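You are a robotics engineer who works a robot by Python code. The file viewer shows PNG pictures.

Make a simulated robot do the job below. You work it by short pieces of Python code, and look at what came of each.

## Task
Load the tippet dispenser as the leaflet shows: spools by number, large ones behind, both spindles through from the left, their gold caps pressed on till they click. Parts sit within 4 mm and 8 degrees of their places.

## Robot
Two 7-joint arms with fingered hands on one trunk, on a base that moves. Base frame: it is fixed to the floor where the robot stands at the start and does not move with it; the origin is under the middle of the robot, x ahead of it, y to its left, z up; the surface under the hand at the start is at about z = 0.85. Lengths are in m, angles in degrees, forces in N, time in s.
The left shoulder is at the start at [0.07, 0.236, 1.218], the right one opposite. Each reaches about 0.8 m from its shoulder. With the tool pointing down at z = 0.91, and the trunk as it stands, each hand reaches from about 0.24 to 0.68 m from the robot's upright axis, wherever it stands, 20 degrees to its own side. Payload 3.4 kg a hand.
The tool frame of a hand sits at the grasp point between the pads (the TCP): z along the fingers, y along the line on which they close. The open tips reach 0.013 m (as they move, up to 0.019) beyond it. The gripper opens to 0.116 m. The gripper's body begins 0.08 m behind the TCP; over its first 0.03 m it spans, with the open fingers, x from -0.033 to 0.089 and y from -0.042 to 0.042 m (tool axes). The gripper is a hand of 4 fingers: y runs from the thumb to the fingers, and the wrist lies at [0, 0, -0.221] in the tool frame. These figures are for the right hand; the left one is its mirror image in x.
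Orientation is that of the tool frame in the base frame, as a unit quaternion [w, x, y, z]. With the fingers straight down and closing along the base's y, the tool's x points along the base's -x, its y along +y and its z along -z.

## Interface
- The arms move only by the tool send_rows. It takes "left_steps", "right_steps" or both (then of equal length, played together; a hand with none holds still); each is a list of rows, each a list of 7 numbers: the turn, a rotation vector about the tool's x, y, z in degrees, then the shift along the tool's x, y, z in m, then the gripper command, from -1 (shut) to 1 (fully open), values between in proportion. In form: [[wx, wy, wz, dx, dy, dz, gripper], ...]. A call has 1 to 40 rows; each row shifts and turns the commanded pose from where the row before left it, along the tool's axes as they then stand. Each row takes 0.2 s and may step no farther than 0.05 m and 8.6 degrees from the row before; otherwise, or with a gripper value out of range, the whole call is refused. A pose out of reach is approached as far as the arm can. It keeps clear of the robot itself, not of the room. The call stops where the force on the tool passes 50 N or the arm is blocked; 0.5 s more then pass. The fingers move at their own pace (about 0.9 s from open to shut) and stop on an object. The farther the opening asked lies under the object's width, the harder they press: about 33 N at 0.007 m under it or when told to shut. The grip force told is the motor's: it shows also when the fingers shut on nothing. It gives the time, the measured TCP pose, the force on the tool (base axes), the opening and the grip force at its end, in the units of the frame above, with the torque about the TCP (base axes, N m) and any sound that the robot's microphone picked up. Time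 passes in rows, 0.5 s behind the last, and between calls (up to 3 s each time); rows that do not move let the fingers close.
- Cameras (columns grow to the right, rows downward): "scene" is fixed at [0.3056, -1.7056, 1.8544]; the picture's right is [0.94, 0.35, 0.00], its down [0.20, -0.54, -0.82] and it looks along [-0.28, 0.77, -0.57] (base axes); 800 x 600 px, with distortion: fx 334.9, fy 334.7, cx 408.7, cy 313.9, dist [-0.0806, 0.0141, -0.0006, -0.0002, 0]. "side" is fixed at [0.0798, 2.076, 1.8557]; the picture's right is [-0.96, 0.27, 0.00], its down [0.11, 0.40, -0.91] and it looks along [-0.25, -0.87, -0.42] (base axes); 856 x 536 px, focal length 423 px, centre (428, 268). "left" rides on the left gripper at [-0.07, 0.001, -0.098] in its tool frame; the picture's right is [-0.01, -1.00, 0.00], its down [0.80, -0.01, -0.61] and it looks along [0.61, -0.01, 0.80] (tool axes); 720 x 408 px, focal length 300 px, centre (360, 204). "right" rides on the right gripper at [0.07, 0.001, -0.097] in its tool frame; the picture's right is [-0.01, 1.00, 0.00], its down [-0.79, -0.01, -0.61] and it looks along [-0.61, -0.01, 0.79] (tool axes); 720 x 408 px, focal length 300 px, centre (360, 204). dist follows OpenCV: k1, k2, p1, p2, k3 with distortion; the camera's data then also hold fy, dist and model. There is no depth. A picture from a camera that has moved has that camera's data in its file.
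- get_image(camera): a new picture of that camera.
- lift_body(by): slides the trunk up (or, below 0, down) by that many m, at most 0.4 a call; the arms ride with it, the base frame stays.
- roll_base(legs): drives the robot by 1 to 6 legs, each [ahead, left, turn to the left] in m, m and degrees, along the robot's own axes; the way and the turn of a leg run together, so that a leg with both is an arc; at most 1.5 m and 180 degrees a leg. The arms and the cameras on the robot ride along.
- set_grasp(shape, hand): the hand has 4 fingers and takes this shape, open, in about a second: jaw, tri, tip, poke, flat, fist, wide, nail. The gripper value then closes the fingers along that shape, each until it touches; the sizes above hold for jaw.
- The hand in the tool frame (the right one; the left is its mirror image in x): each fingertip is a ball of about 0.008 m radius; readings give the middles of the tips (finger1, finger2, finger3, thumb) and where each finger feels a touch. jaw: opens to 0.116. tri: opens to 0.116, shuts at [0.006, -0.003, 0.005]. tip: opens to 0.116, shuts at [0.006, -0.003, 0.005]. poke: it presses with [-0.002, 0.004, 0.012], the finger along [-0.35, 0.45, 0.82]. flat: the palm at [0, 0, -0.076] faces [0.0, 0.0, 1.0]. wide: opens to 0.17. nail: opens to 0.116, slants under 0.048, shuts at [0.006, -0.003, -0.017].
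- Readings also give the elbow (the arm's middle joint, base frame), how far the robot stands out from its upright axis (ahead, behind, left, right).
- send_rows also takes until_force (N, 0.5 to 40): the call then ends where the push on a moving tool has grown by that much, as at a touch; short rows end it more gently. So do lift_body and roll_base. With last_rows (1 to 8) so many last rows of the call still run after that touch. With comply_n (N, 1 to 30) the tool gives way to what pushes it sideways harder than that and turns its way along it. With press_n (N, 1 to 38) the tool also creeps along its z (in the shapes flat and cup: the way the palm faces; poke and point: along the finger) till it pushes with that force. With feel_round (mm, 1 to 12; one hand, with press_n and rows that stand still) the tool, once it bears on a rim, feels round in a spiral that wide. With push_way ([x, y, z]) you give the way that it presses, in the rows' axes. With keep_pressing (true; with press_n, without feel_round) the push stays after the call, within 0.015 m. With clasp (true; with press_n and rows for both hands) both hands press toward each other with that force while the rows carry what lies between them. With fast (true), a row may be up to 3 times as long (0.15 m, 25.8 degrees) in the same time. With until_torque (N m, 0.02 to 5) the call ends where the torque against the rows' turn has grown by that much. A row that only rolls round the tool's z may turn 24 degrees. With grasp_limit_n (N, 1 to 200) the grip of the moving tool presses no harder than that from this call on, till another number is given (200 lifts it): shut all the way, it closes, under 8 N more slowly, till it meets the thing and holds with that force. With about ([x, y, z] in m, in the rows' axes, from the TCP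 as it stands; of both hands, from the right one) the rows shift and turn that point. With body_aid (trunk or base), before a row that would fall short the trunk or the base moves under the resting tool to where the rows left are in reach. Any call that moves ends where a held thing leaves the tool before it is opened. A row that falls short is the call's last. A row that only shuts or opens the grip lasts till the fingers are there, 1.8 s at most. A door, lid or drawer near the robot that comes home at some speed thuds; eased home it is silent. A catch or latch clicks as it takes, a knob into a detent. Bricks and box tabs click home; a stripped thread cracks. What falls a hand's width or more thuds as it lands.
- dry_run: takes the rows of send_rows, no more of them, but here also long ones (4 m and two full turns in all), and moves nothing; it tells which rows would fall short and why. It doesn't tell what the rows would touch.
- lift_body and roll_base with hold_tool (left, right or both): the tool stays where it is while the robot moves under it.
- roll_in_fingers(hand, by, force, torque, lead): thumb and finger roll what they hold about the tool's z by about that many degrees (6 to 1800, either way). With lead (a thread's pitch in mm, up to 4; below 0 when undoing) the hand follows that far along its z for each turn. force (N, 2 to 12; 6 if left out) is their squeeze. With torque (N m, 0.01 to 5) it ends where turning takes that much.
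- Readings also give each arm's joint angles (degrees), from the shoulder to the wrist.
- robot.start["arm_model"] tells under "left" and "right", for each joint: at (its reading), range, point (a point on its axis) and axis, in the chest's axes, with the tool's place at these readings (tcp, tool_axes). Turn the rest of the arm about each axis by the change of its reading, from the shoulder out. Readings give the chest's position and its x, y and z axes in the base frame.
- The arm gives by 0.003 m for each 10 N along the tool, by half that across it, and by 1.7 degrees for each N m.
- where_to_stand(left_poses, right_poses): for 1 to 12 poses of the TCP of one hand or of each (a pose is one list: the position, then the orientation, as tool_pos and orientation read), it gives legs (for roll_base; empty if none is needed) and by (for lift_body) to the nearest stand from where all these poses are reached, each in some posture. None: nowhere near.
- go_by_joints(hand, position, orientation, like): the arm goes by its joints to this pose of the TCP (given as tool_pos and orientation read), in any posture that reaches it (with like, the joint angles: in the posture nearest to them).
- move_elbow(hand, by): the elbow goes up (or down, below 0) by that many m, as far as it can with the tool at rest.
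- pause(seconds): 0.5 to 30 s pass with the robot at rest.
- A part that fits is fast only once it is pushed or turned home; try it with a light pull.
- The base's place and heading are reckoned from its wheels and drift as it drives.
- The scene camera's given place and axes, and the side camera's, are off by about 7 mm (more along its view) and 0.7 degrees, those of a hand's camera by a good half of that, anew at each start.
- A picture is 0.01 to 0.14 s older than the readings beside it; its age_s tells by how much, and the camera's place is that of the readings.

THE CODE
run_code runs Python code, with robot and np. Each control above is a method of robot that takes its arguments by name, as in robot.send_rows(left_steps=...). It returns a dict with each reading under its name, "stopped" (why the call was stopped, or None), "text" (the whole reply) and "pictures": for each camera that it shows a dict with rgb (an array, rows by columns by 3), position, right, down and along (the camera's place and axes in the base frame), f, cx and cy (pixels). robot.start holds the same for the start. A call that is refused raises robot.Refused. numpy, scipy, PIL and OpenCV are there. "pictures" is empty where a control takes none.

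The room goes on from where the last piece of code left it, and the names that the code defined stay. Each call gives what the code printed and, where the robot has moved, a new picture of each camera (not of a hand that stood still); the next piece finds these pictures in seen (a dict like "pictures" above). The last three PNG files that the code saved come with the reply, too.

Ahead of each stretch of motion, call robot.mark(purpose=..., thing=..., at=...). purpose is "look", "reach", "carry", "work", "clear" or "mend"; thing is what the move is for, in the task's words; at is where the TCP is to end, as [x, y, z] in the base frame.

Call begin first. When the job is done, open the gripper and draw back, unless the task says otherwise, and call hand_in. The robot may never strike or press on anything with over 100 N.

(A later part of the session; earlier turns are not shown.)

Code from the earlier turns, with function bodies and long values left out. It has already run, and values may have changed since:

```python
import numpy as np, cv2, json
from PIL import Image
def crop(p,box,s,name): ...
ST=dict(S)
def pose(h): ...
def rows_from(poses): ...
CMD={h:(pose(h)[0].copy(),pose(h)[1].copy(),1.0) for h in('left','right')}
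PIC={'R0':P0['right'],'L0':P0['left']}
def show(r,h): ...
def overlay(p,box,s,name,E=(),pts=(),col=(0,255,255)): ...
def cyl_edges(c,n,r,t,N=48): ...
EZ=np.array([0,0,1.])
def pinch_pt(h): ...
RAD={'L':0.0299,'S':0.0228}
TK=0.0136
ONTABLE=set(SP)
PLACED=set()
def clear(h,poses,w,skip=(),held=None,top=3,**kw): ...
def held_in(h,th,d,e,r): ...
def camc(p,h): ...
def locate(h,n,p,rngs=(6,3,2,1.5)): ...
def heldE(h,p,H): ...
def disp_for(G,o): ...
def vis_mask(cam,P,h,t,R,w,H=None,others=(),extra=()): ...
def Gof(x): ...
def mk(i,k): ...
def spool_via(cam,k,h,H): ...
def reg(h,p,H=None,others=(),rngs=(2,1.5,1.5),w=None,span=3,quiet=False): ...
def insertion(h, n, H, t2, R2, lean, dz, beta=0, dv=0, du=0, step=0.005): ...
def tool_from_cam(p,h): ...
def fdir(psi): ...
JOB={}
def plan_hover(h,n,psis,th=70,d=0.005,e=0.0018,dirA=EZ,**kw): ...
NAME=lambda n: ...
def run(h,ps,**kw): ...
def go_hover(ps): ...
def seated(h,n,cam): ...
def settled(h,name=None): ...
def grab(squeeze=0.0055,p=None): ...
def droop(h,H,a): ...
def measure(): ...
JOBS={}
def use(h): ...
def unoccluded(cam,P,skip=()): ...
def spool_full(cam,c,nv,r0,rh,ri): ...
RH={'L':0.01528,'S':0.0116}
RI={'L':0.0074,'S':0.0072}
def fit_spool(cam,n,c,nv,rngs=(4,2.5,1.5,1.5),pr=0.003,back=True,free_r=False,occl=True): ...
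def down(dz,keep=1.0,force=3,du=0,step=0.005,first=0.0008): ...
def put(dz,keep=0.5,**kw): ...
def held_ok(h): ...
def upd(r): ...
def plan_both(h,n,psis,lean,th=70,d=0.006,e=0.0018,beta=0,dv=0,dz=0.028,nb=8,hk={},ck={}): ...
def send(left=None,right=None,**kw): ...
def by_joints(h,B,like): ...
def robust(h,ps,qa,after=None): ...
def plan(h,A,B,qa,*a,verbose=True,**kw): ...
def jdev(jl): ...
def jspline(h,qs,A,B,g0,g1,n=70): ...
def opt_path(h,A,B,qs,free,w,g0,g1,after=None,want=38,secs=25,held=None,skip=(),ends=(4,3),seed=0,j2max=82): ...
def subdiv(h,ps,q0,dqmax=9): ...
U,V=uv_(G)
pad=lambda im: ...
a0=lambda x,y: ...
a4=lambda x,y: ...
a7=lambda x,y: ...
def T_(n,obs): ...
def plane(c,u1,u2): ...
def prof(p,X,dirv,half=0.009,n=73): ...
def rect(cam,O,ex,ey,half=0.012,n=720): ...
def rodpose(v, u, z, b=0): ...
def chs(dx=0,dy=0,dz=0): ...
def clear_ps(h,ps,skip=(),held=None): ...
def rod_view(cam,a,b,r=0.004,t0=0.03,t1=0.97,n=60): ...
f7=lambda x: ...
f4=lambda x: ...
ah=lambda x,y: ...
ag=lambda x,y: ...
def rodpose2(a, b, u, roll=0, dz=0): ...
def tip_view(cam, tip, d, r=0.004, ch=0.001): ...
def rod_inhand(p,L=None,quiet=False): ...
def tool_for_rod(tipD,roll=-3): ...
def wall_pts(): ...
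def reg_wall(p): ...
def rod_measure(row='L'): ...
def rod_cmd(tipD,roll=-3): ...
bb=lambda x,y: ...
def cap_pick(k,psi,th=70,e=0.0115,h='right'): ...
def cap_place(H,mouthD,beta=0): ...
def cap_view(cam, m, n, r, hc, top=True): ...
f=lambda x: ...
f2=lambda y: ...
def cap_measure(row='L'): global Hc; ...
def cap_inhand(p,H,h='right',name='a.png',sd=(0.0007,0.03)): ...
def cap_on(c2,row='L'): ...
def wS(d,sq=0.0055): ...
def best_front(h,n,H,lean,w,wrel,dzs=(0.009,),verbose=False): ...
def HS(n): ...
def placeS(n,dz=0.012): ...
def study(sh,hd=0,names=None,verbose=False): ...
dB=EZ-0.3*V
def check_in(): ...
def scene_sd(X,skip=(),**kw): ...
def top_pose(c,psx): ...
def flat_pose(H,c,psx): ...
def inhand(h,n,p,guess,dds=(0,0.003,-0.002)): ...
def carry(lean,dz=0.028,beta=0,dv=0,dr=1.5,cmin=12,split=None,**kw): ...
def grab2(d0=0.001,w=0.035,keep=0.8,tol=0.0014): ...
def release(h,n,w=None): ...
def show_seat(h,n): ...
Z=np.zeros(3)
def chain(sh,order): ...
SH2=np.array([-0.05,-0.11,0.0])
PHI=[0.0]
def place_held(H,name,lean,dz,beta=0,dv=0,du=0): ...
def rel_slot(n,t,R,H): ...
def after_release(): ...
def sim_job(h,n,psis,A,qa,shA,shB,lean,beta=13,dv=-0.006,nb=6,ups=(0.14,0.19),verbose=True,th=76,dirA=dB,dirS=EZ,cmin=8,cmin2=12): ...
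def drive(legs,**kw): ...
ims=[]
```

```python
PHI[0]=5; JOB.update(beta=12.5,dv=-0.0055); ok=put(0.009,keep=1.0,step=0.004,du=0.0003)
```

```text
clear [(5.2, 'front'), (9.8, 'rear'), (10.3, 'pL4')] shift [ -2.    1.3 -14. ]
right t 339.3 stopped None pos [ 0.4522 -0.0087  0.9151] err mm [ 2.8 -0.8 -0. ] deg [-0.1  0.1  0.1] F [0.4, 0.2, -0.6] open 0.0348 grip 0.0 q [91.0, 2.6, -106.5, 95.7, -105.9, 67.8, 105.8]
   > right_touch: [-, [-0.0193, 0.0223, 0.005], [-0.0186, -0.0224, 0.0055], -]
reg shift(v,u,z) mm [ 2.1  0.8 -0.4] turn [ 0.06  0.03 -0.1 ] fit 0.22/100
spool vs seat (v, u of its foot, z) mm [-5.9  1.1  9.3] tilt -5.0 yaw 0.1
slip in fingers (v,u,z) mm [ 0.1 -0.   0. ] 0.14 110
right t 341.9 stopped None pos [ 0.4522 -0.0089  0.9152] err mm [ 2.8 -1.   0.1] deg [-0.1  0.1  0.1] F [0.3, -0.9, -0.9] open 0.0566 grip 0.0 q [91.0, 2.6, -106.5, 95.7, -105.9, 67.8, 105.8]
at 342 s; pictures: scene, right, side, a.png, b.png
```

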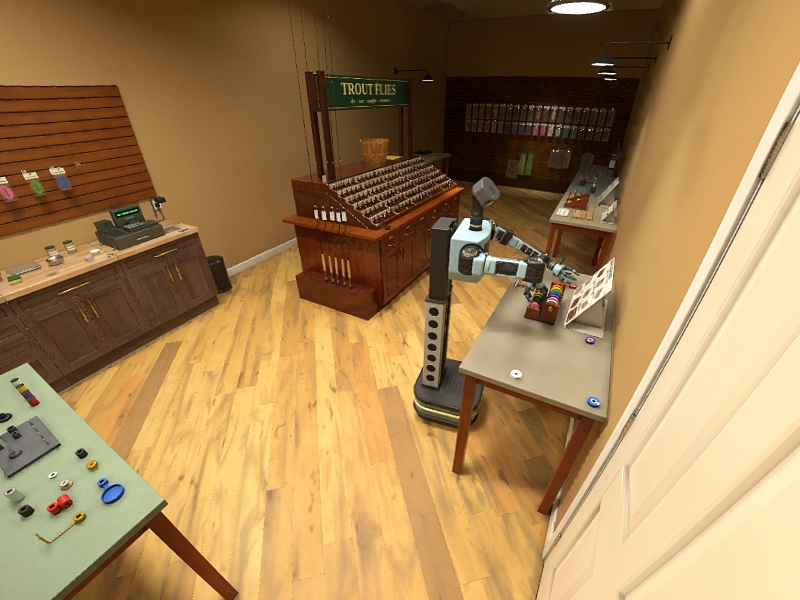

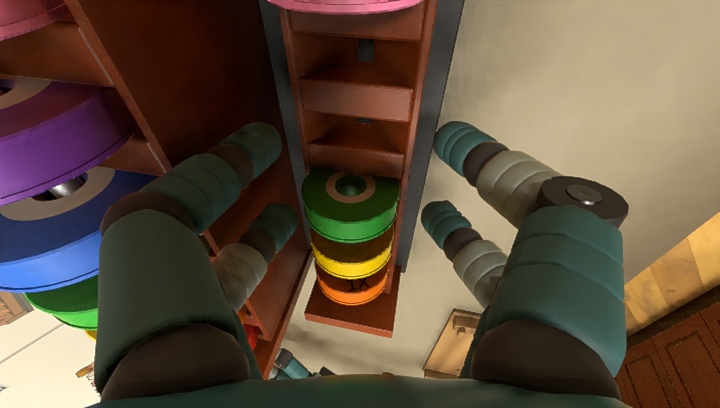

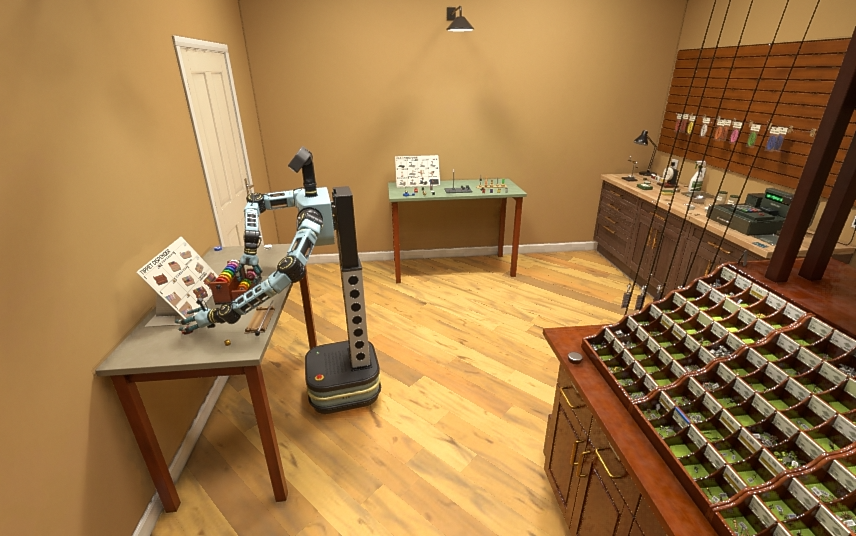

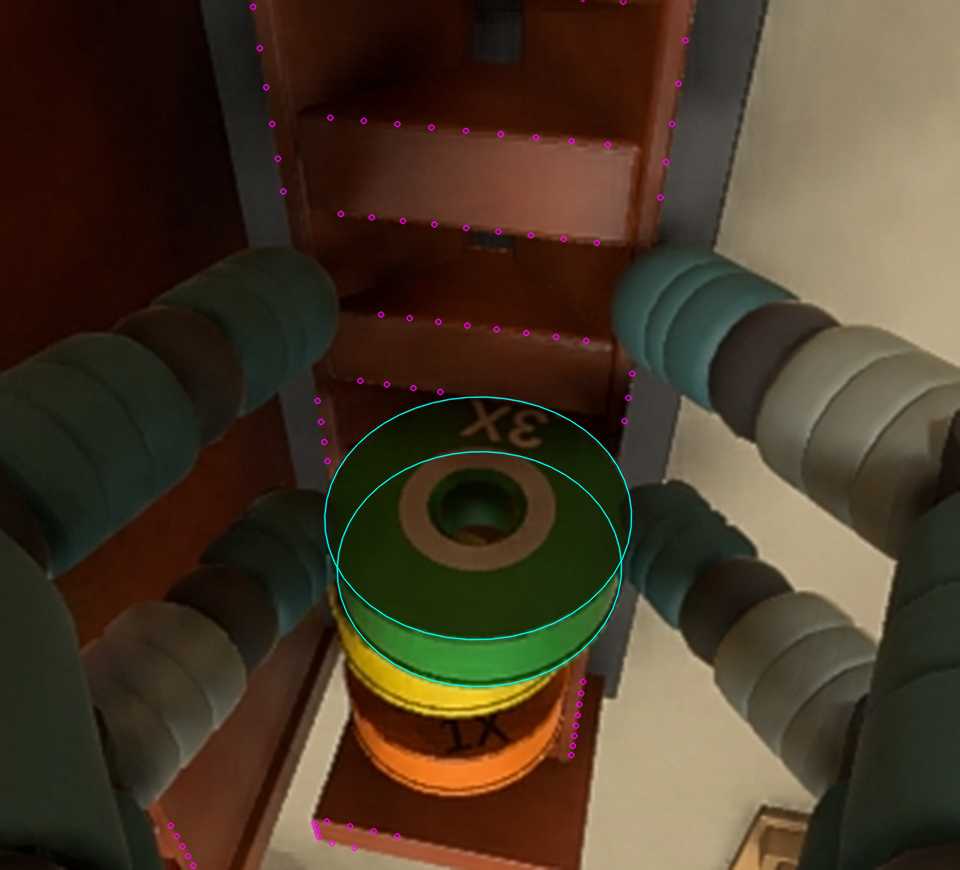

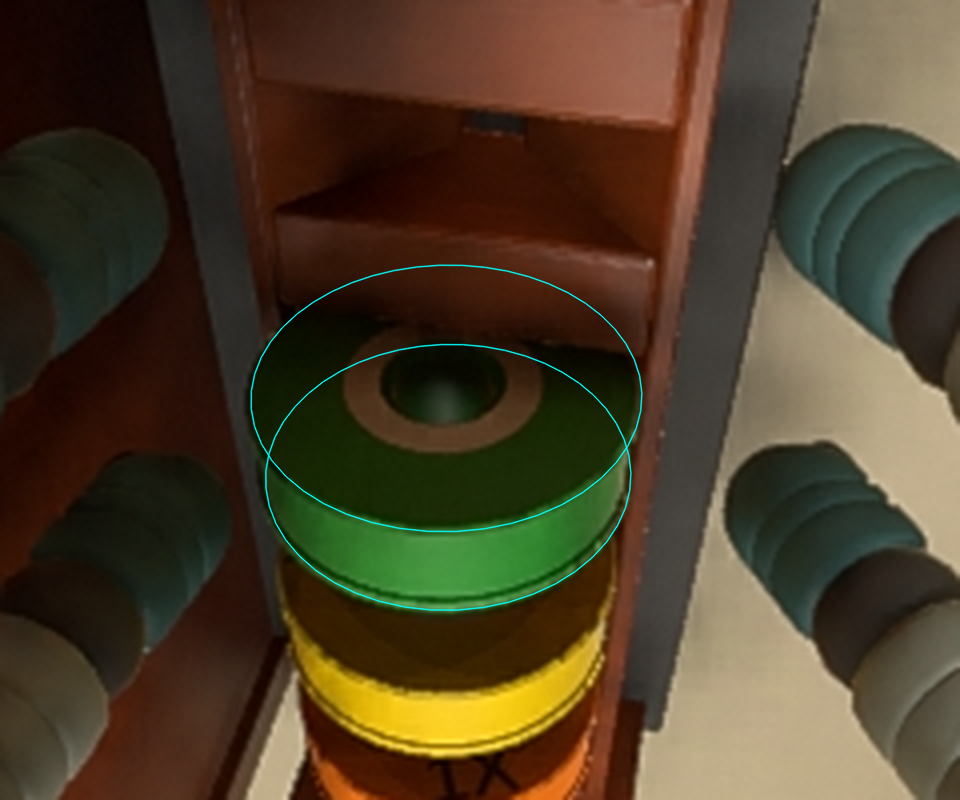

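```python
PHI[0]=4; o4=sim_job('right','S4',(-25,-15,-5,5,12),CMD['right'],ST['right_joint angles'],Z,Z,-1,beta=13.5,dv=-0.007,nb=8,ups=(0.13,0.18))
for o in o4[:4]: print(round(o[0]),o[1],np.round(robust('right',o[2]['ps'],ST['right_joint angles'],o[5]),3),np.round(robust('right',o[3]['ps'],o[2]['qend']),3))
```

```text
S4 psi -25 (35.4, 'wall') go 38 m 7 j5 (16.6, 'pL7') [ 35  49 -52  54 136  25  29] carry 38 m 14 j5 [  82   11  -99  103 -116   76  104] j2 84
   S4 psi -25 (35.4, 'wall') go 38 m 3 j5 (18.1, 'table') [ 23  33 -10  54 136  13  -8] carry 38 m 12 j5 [ 63  11 -82 103  50 -90 -85] j2 76
   S4 psi -15 (41.5, 'wall') go 27 m 19 j4 (22.4, 'pL6') [  63   54 -110   51  -57  -29 -103] carry 23 m 6 j4 [ 65  11 -84 103  52 -89 -84] j2 89
   S4 psi -15 (41.5, 'wall') go 38 m 21 j5 (18.3, 'pL7') [ 36  51 -54  51 104  15  61] carry 38 m 24 j5 [ 72  12 -90 103  57 -84 -80] j2 84
   S4 psi -15 (41.5, 'wall') go 38 m 14 j5 (21.2, 'pL6') [ 23  36  -7  51 108  -2  19] carry 37 m 19 j6 [ 66  11 -85 103  53 -88 -83] j2 80
   S4 psi -15 (41.5, 'wall') go 38 m 17 j5 (14.7, 'pL7') [ 25  42 -22  51  89   4  51] carry 38 m 22 j5 [ 70  12 -88 103  56 -85 -81] j2 83
   S4 psi -5 (42.0, 'wall') go 37 m 26 j2 (20.4, 'pL7') [ 45  53 -73  41  58  20 116] carry 36 m 31 j2 [  93    8 -109  103 -108   66  108] j2 79
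   S4 psi -5 (42.0, 'wall') go 26 m 2 j5 (23.0, 'pL6') [  36   50  -49   41 -151  -16  -51] carry 23 m 2 j6 [  51    8  -72  103 -140   98   87] j2 88
   S4 psi 5 go 26 [  56   40 -116   11 -118  -43  -35] no carry
   S4 psi 5 (35.8, 'wall') go 26 m 2 j5 (23.8, 'pL6') [  51   41  -78   11 -155  -40  -31] carry 23 m 4 j6 [  54    9  -74  103 -137   96   89] j2 90
   S4 psi 5 (35.8, 'wall') go 36 m 9 j4 (21.4, 'pL6') [ 52  41 -84  11  31  41 148] carry 36 m 9 j4 [  95    8 -110  103 -106   65  109] j2 76
67 -15 [ 0.    19.373 18.896 18.241] [ 0.     6.335 12.109 11.168]
77 -5 [ 0.    25.806 17.561 26.951] [ 0.    28.308 14.031 21.891]
80 -5 [ 0.001  2.    29.875 31.287] [ 0.006  2.    25.892 29.005]
81 -15 [ 0.    20.841 23.393 66.931] [ 0.    20.55  17.29  10.937]
at 342 s; pictures: none, as the robot has not moved
```

```python
o=o4[0]; pk=o[5]; H=held_in('right',77,0.003,0.0015,RAD['S']); B=place_held(H,'S4',-1,0.024,13.5,-0.007); B2=place_held(H,'S4',-1,0.009,13.5,-0.007)
for ts in((0.08,0.92),(0.06,0.75),(0.05,0.6)):
    rr=plan('right',pk,B,o[2]['qend'],0,0,0.04,skip=('S4',),held=H,after=B2,nb=2,cmin=12,dirB=dB,ups=(0.13,0.17),ts=(ts,),verbose=False)
    for r in rr[:1]: print(ts,r['n'],r['m'],r['j'],r['rob'],r['clm'],np.round(r['qend'])); qb=r['qend']
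ONTABLE.discard('S4'); PLACED.add('S4')
o5=sim_job('right','S5',(10,25,40),o[4],qb,Z,Z,-1,beta=15,dv=-0.004,nb=8,ups=(0.13,0.18),dirS=EZ-0.8*U-0.3*V,cmin2=-5)
o7=sim_job('right','S7',(0,25,50),o[4],qb,Z,Z,-1,beta=17,dv=-0.004,nb=8,ups=(0.13,0.18),cmin2=5)
ONTABLE.add('S4'); PLACED.discard('S4')
```

```text
(0.08, 0.92) 23 4.141213761931283 6 (np.float64(0.0), 3, 12, 16) (24.6, 'endR') [ 62.  11. -81. 103.  50. -91. -86.]
(0.06, 0.75) 24 12.913602987774908 4 (np.float64(0.0), 13, 10, 8) (26.4, 'endR') [ 71.  12. -89. 103.  56. -84. -81.]
(0.05, 0.6) 27 22.335325459973006 4 (np.float64(0.0), 22, 11, 2) (26.4, 'endR') [ 78.  12. -95. 103.  61. -80. -78.]
   S5 psi 10 (18.7, 'stand') go 22 m 14 j4 (37.8, 'endR') [  76   25 -125   73  -27  -47 -133] carry 20 m 16 j6 [ 64  18 -84 110  50 -89 -84] j2 45
   S5 psi 10 (18.7, 'stand') go 36 m 10 j5 (27.3, 'pL6') [ 51  31 -85  73 143  36  21] carry 34 m 11 j3 [ 125   -7 -136  110  -87   33  117] j2 63
   S5 psi 10 (18.7, 'stand') go 36 m 6 j5 (25.7, 'pL7') [ 32  24 -53  73 141  26  -5] carry 34 m 15 j5 [ 62  17 -82 110  49 -91 -85] j2 55
   S5 psi 25 (23.4, 'stand') go 24 m 9 j4 (34.0, 'endR') [  73   31 -120   70  -57  -32 -116] carry 23 m 8 j4 [ 61  17 -81 110  48 -91 -86] j2 57
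   S5 psi 25 (23.4, 'stand') go 35 m 26 j5 (27.7, 'pL6') [ 49  35 -79  70 115  15  41] carry 33 m 26 j6 [ 71  18 -90 110  55 -84 -80] j2 60
   S5 psi 25 (23.4, 'stand') go 35 m 24 j4 (28.2, 'pL6') [ 29  24 -41  70  38  -5  88] carry 34 m 30 j4 [  94   14 -110  110 -111   66  110] j2 65
   S5 psi 40 (30.2, 'stand') go 33 m 28 j5 (28.2, 'pL6') [ 36  26 -44  58 130 -22  -3] carry 32 m 23 j6 [ 68  18 -87 110  53 -87 -82] j2 55
   S5 psi 40 (30.2, 'stand') go 26 m 6 j3 (28.8, 'pL7') [  76   29 -128   58  -98  -33  -73] carry 26 m 4 j6 [ 51  15 -72 110  40 -98 -92] j2 60
at 342 s; pictures: none, as the robot has not moved
```

```python
PHI[0]=0
for b in(13,15,17,19): print(b,[clear('right',[place_held(H,'S7',-1,0.009,b,dv)],w,('S7',),top=3) for dv,w in((-0.0045,0.036),(-0.0045,0.057))])
o7=sim_job('right','S7',(35,45,55,65),CMD['right'],ST['right_joint angles'],Z,Z,-1,beta=15,dv=-0.005,nb=5,ups=(0.13,0.18),cmin2=8)
for o in o7[:3]: print(round(o[0]),o[1],np.round(robust('right',o[2]['ps'],ST['right_joint angles'],o[5]),3),np.round(robust('right',o[3]['ps'],o[2]['qend']),3))
```

```text
13 [[(-2.8, 'endR'), (3.5, 'endF'), (8.8, 'front')], [(-2.8, 'endR'), (3.5, 'endF'), (5.0, 'rear')]]
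15 [[(-0.3, 'endR'), (3.5, 'endF'), (7.9, 'front')], [(-0.4, 'endR'), (3.5, 'endF'), (6.5, 'rear')]]
17 [[(2.2, 'endR'), (3.5, 'endF'), (7.0, 'front')], [(1.6, 'endR'), (3.5, 'endF'), (7.6, 'rear')]]
19 [[(3.5, 'endF'), (4.7, 'endR'), (6.1, 'front')], [(3.5, 'endF'), (3.8, 'endR'), (8.9, 'rear')]]
   S7 psi 35 (254.3, 'S4') go 34 m 21 j6 (16.1, 'endR') [  51   92 -119   77   43   69  116] carry 33 m 16 j4 [  81   33 -101  123 -123   72  104] j2 105
   S7 psi 45 (251.0, 'S4') go 32 m 26 j2 (16.8, 'endR') [  44   86 -111   66   34   77  122] carry 32 m 16 j4 [  81   33 -100  123 -123   72  104] j2 101
   S7 psi 55 (248.7, 'S4') go 31 m 26 j2 (17.7, 'endR') [  46   79 -111   52   27   88  126] carry 32 m 14 j6 [  84   33 -104  123 -122   69  105] j2 96
   S7 psi 65 (246.5, 'S4') go 31 m 14 j6 (16.7, 'endR') [  44   69 -109   34   22  101  129] carry 31 m 10 j6 [  87   32 -107  123 -121   67  107] j2 88
77 55 [ 0.    25.806  7.418 19.877] [ 0.    13.964  9.17  10.946]
78 65 [ 0.    13.849  8.602 13.631] [ 0.     9.737  9.818 12.055]
79 45 [ 0.    25.806  6.879 19.04 ] [ 0.    16.182  8.97  10.114]
at 342 s; pictures: none, as the robot has not moved
```

```python
def go_sim(h,n,o,th=76):
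    c,psi,r,r2,_,pk=o; ps=r['ps']; print(clear_ps(h,ps[1:]),clear_ps(h,ps[4:-3]))
    t=robot.dry_run(**{h+'_steps':rows_from(ps)[:40]})['text']; assert 'every row is in reach' in t,t
    JOB.clear(); JOB.update(h=h,n=n,psi=psi,th=th,d=0.002,e=0.002,pk=pk); go_hover(ps)
o7=sim_job('right','S7',(48,),CMD['right'],ST['right_joint angles'],Z,Z,-1,beta=20,dv=-0.005,nb=5,ups=(0.15,0.19),cmin2=8)
go_sim('right','S7',o7[0])
```

```text
S7 psi 48 (250.2, 'S4') go 32 m 26 j2 (27.5, 'endR') [  46   85 -112   62   32   80  124] carry 33 m 12 j6 [  84   32 -105  126 -129   72  110] j2 101
(10.3, 'pS3', 0) (27.7, 'endR', 4)
right t 349.4 stopped None pos [ 0.3953 -0.6013  0.9062] err mm [ 3.8 -1.2 -0.8] deg [0.1 0.  0.2] F [-0.2, 0.0, 0.5] open 0.0573 grip 0.1 q [51.5, 91.0, -112.1, 68.6, 26.9, 77.7, 127.2]
locate S7 [ 0.3956 -0.5938  0.8658  0.0115] was [ 0.397 -0.594] 0.15 48
at 349 s; pictures: scene, right, side, a.png
```

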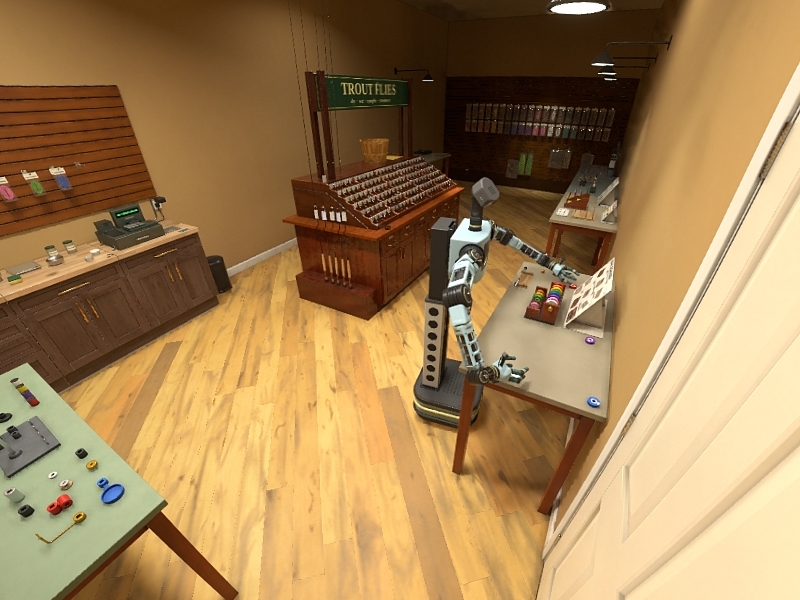

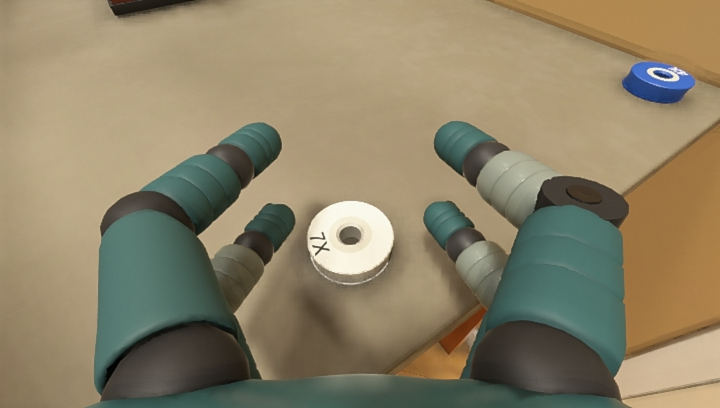

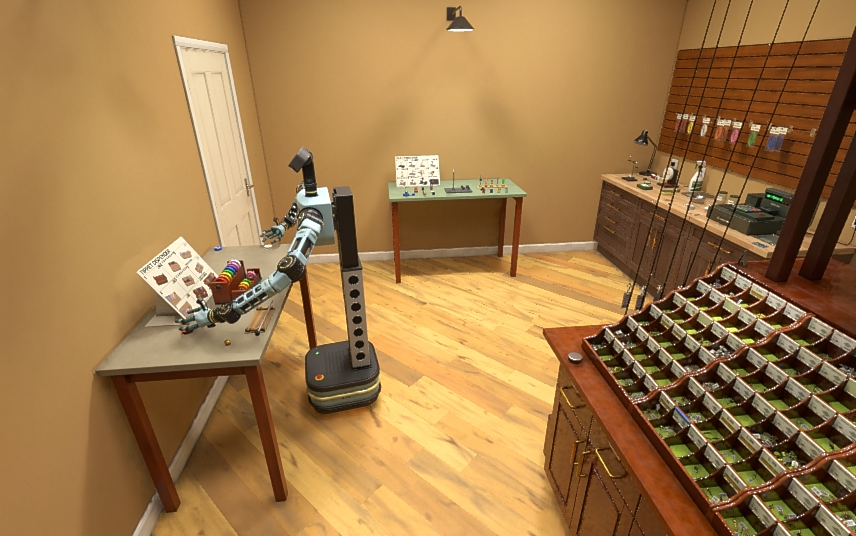

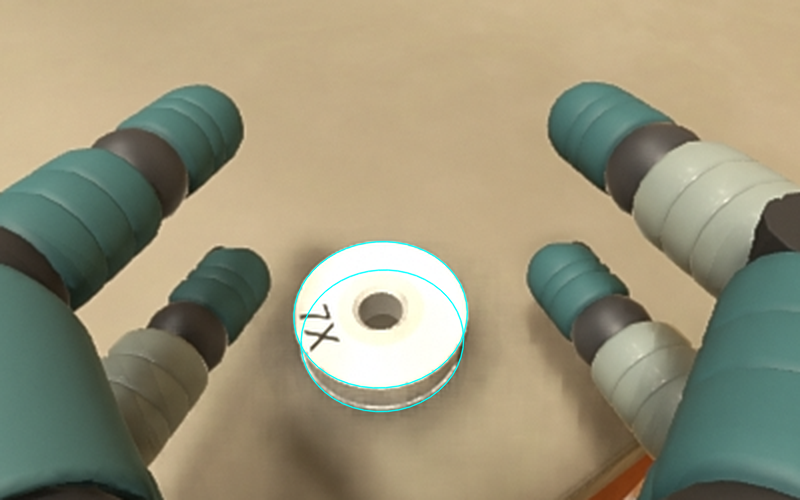

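```python
RAD['S']=0.0232
try: grab2(d0=0.0016,w=0.035,keep=0.7)
finally: RAD['S']=0.0228
JOB['H']=(JOB['H'][0],JOB['H'][1],RAD['S']); print(held_ok('right'))
```

```text
locate S7 [ 0.3963 -0.593   0.8642  0.0117] was [ 0.397 -0.594] 0.14 48
hover true-aim mm [ 3.  -1.8  1.6]
right t 350.5 stopped None pos [ 0.3973 -0.593   0.8784] err mm [ 3.9 -0.4  0.5] deg [ 0.2 -0.   0.1] F [-0.6, 0.4, 0.5] open 0.0573 grip 0.0 q [54.8, 85.0, -122.0, 64.3, 33.2, 79.4, 122.3]
in hand: th 72.2 side 0.0 d 3.4 e 7.2 y 0.8 fit 0.33/146
nudge [ 1.1  1.2 -4.7]
right t 351.9 stopped None pos [ 0.396  -0.5914  0.8764] err mm [1.5 0.  3.1] deg [ 0.1 -0.1  0.1] F [-1.0, -0.2, 6.4] open 0.0366 grip 0.1 q [54.3, 84.1, -122.0, 63.5, 33.8, 79.7, 122.0]
   > right_touch: [-, [-0.021, 0.0251, 0.0067], [-0.0213, -0.0272, 0.0094], -]
[[0.0192, 0.0254, 0.0042], [-0.019, 0.0285, 0.0051], [-0.0179, -0.0285, 0.0051], [0.0184, -0.0244, 0.0031]]
in hand: th 71.5 side -0.4 d 3.2 e 4.9 y 0.5 fit 0.36/146
True
at 352 s; pictures: scene, right, side, a.png
```

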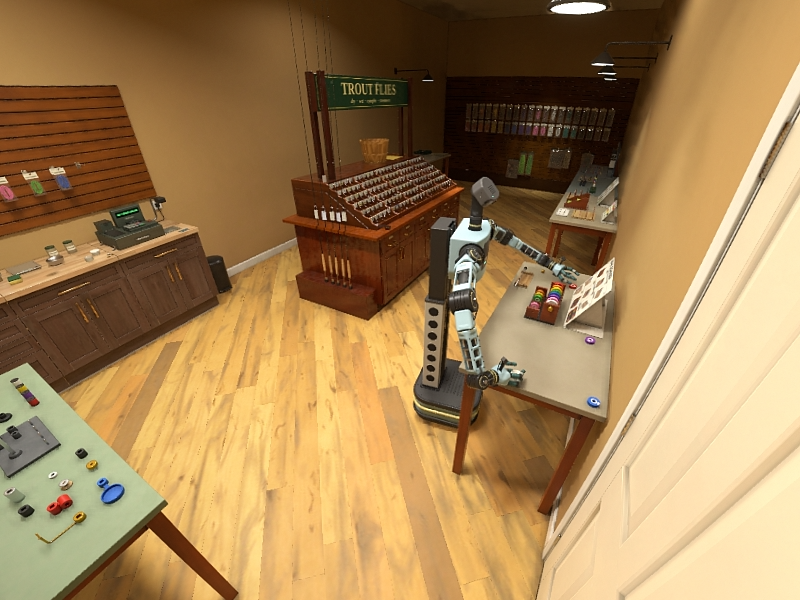

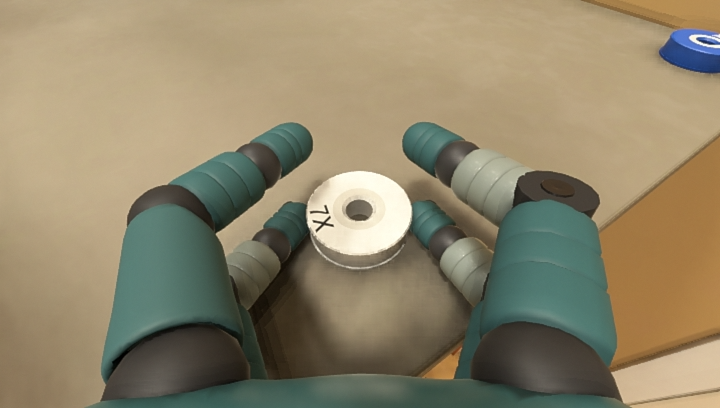

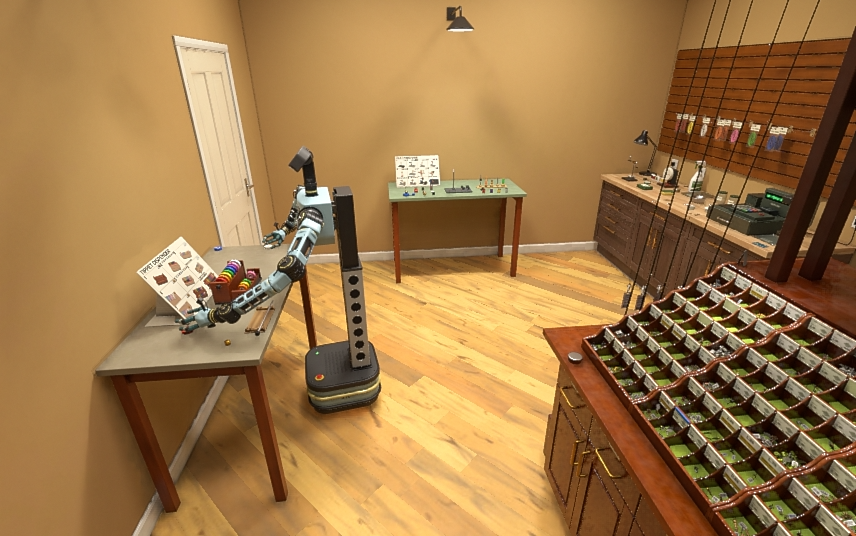

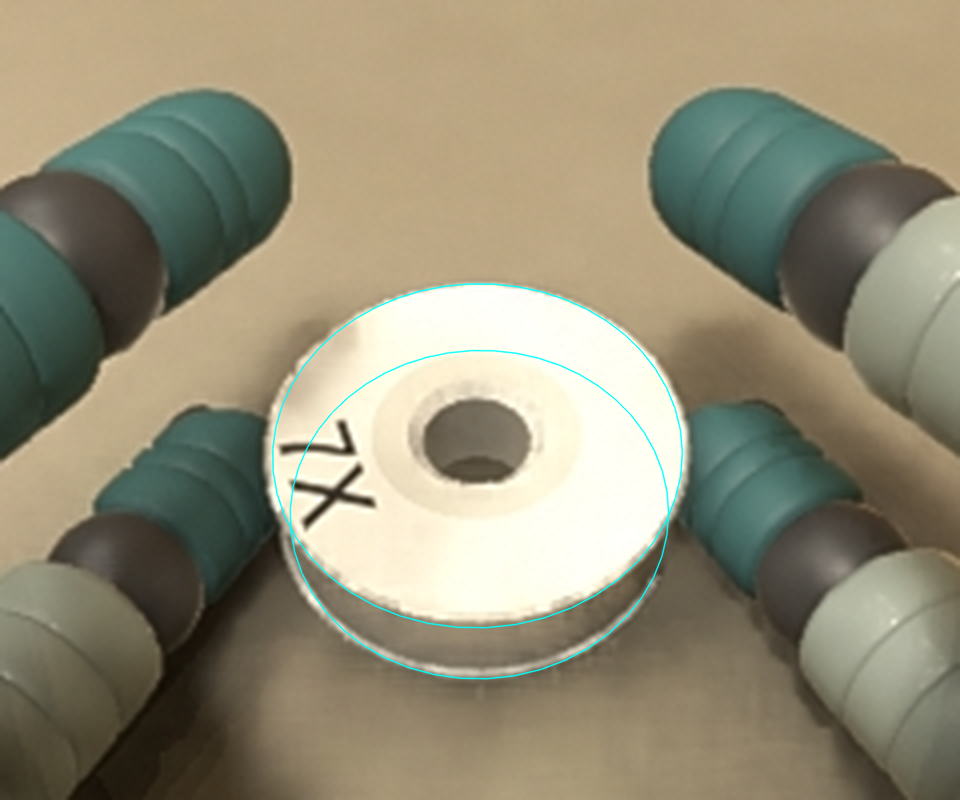

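```python
import inspect
p=PIC['grip']; H=held_in('right',76.5,0.002,0.0007,RAD['S']); print(H)
overlay(camc(p,'right'),(240,100,480,300),4,'a.png',heldE('right',p,H))
crop(p,(240,100,480,300),4,'b.png') if False else None
```

```text
(array([-0.0192,  0.    ,  0.0071]), array([ 0.9724,  0.    , -0.2334]), 0.0228)
at 352 s; pictures: a.png
```

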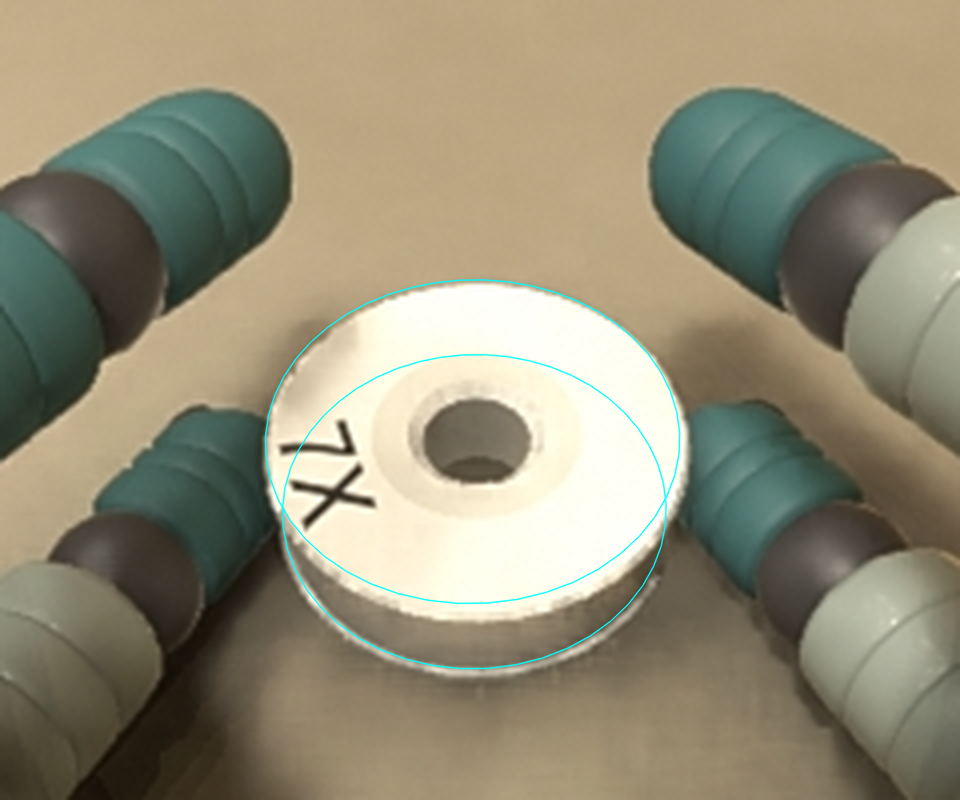

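```python
print(RH,RI)
h='right'; p=PIC['grip']; cam=camc(p,h); t,R=tool_from_cam(p,h)
print(t,R, ST['right_orientation'])
H0=held_in('right',74.5,0.002,0.0,RAD['S'])
c,nv,rh,e,N=fit_spool(cam,'S7',t+R@H0[0],R@H0[1],occl=False,free_r=True)
H=(R.T@(c-t),R.T@nv,RAD['S']); print(H,e,N,np.degrees(np.arccos(-H[1][2])), c, nv)
P,Tn,side=spool_full(cam,c,nv,RAD['S'],RH['S'],RI['S'])
overlay(cam,(240,100,480,300),4,'a.png',heldE('right',p,H),P[144:])
```

```text
{'L': 0.01528, 'S': 0.0116} {'L': 0.0074, 'S': 0.0072}
[ 0.3961 -0.5932  0.8755] [[ 0.1593  0.7452  0.6476]
 [ 0.1788 -0.6669  0.7234]
 [ 0.9709  0.0006 -0.2395]] [-0.251, 0.719, 0.321, 0.563]
radii [0.0116 0.0074]
(array([-0.0187,  0.0004,  0.0053]), array([ 0.9752, -0.0056, -0.2213]), 0.0228) 0.18604037409517343 126 77.21263168955225 [ 0.3968 -0.593   0.8561] [0.0079 0.018  0.9998]
at 352 s; pictures: a.png
```

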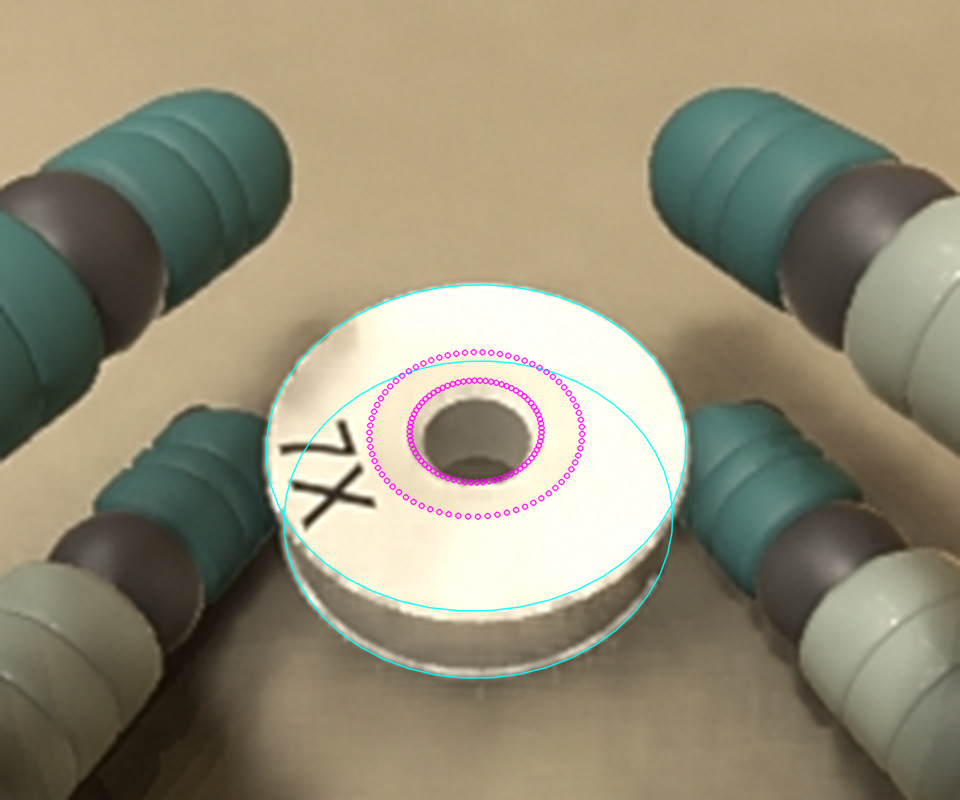

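```python
RI['S']=0.0072
_inhand_old=inhand
def inhand(h,n,p,guess,dds=(0,0.003,-0.002)):
    if n[1]!='7': return _inhand_old(h,n,p,guess,dds)
    cam=camc(p,h); t,R=tool_from_cam(p,h); c,nv,rh,e,N=fit_spool(cam,n,t+R@guess[0],R@guess[1],occl=False,free_r=True,rngs=(2.5,2,1.5,1.5)); cl,nl=R.T@(c-t),R.T@nv
    th=np.degrees(np.arctan2(abs(nl[0]),-nl[2])); f=np.array([0,0,1.])-nl*nl[2]; f/=np.linalg.norm(f); o=cl-pinch_pt(h)
    print('in hand: th %.1f side %.1f d %.1f e %.1f y %.1f fit %.2f/%d'%(th,np.degrees(nl[1]),o@f*1e3,-o@nl*1e3,o[1]*1e3,e,N))
    return cl,nl,RAD[n[0]]
JOB['H']=inhand('right','S7',PIC['grip'],H)
PHI[0]=0
o=carry(-1,dz=0.024,beta=20,dv=-0.005,dr=0.5,cmin=8,dirB=dB,ups=(0.15,0.19))
print(o, ST['right_joint angles'])
```

```text
radii [0.0116 0.0074]
in hand: th 77.3 side 0.0 d 0.3 e -0.3 y 0.4 fit 0.18/128
   n 33 m 15 j4 rob (np.float64(0.0), 14, 10, 10) (-6.7, 'table') (25.1, 'endR') up 0.15 [  89   30 -107  125 -125   71  111]
   n 33 m 13 j4 rob (np.float64(0.0), 13, 10, 9) (-6.7, 'table') (26.0, 'endR') up 0.15 [  87   30 -106  125 -125   72  110]
right t 359.9 stopped None pos [ 0.4354 -0.1279  0.9258] err mm [ 2.1 -0.4  0.1] deg [-0.3  0.   0.1] F [-0.7, 0.5, 1.0] open 0.036 grip 0.1 q [87.0, 30.1, -105.9, 125.0, -126.1, 72.2, 110.3]
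   > right_touch: [-, [-0.0196, 0.0217, 0.0058], [-0.0189, -0.0224, 0.0057], -]
radii [0.0116 0.0074]
in hand: th 78.6 side 0.0 d -1.2 e -1.6 y 0.5 fit 0.21/122
reg shift(v,u,z) mm [ 2.1  0.2 -0.4] turn [-0.07 -0.02 -0.24] fit 0.16/82
spool vs seat (v, u of its foot, z) mm [-1.7 -0.8 24.1] tilt 0.5 yaw -0.2
true-aim (v,u,z) [ 3.8  0.3 -1.1]
[-0.0017 -0.0008  0.0241] [87.0, 30.1, -105.9, 125.0, -126.1, 72.2, 110.3]
at 360 s; pictures: scene, right, side, a.png
```

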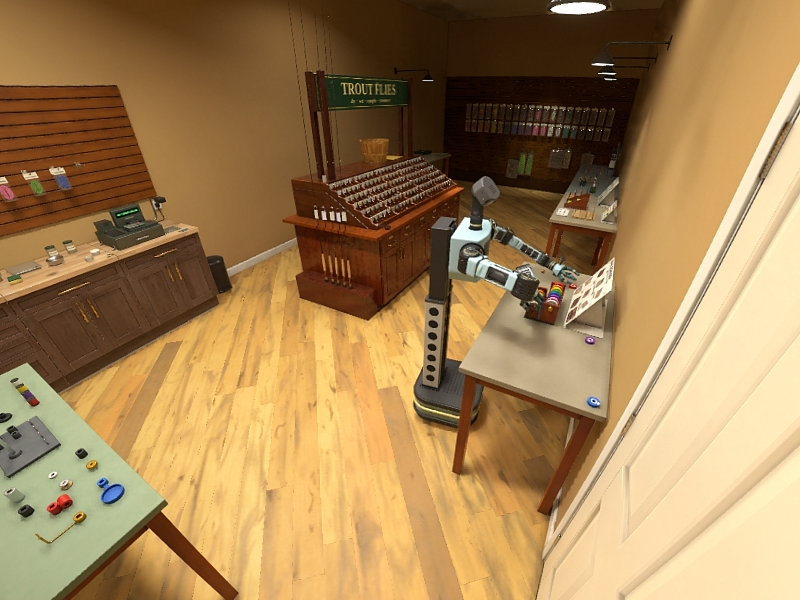

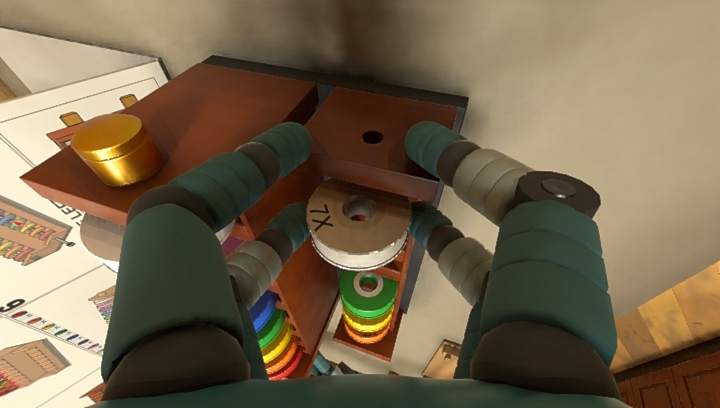

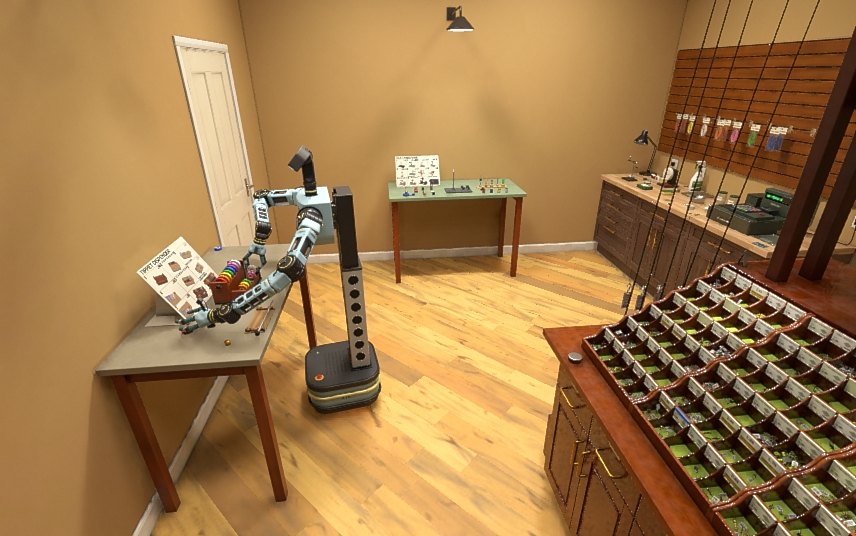

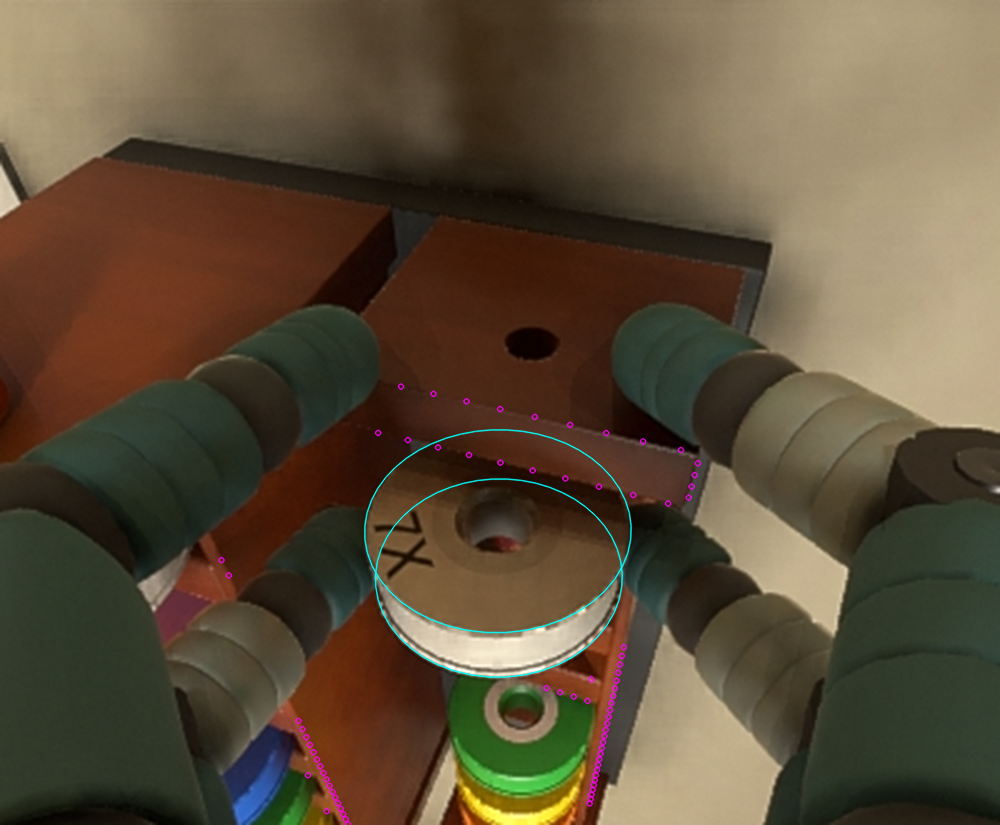

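```python
JOB.update(beta=20,dv=-0.004)
ok=put(0.009,keep=1,step=0.004); print(ok)
```

```text
clear [(0.8, 'endF'), (4.0, 'front'), (7.5, 'endR')] shift [ -2.4   1.  -14.9]
right t 361.3 stopped None pos [ 0.4335 -0.1264  0.911 ] err mm [ 2.4 -0.3  0.2] deg [0.1 0.4 0.3] F [0.3, 0.0, 0.2] open 0.036 grip 0.1 q [86.2, 28.9, -107.8, 123.7, -127.4, 70.9, 111.1]
   > right_touch: [-, [-0.0192, 0.022, 0.0055], [-0.0184, -0.0216, 0.0052], -]
reg shift(v,u,z) mm [ 2.7 -0.  -0.7] turn [-0.02 -0.01 -0.45] fit 0.28/75
spool vs seat (v, u of its foot, z) mm [-3.8  0.3  9.5] tilt 0.2 yaw 0.0
slip in fingers (v,u,z) mm [0.2 0.1 0.2] 0.41 31
right t 364.1 stopped None pos [ 0.4334 -0.1265  0.9111] err mm [ 2.3 -0.4  0.3] deg [0.1 0.4 0.3] F [0.2, 0.6, -0.4] open 0.0559 grip 0.1 q [86.2, 28.9, -107.9, 123.7, -127.4, 70.9, 111.1]
True
at 364 s; pictures: scene, right, side, a.png, b.png
```

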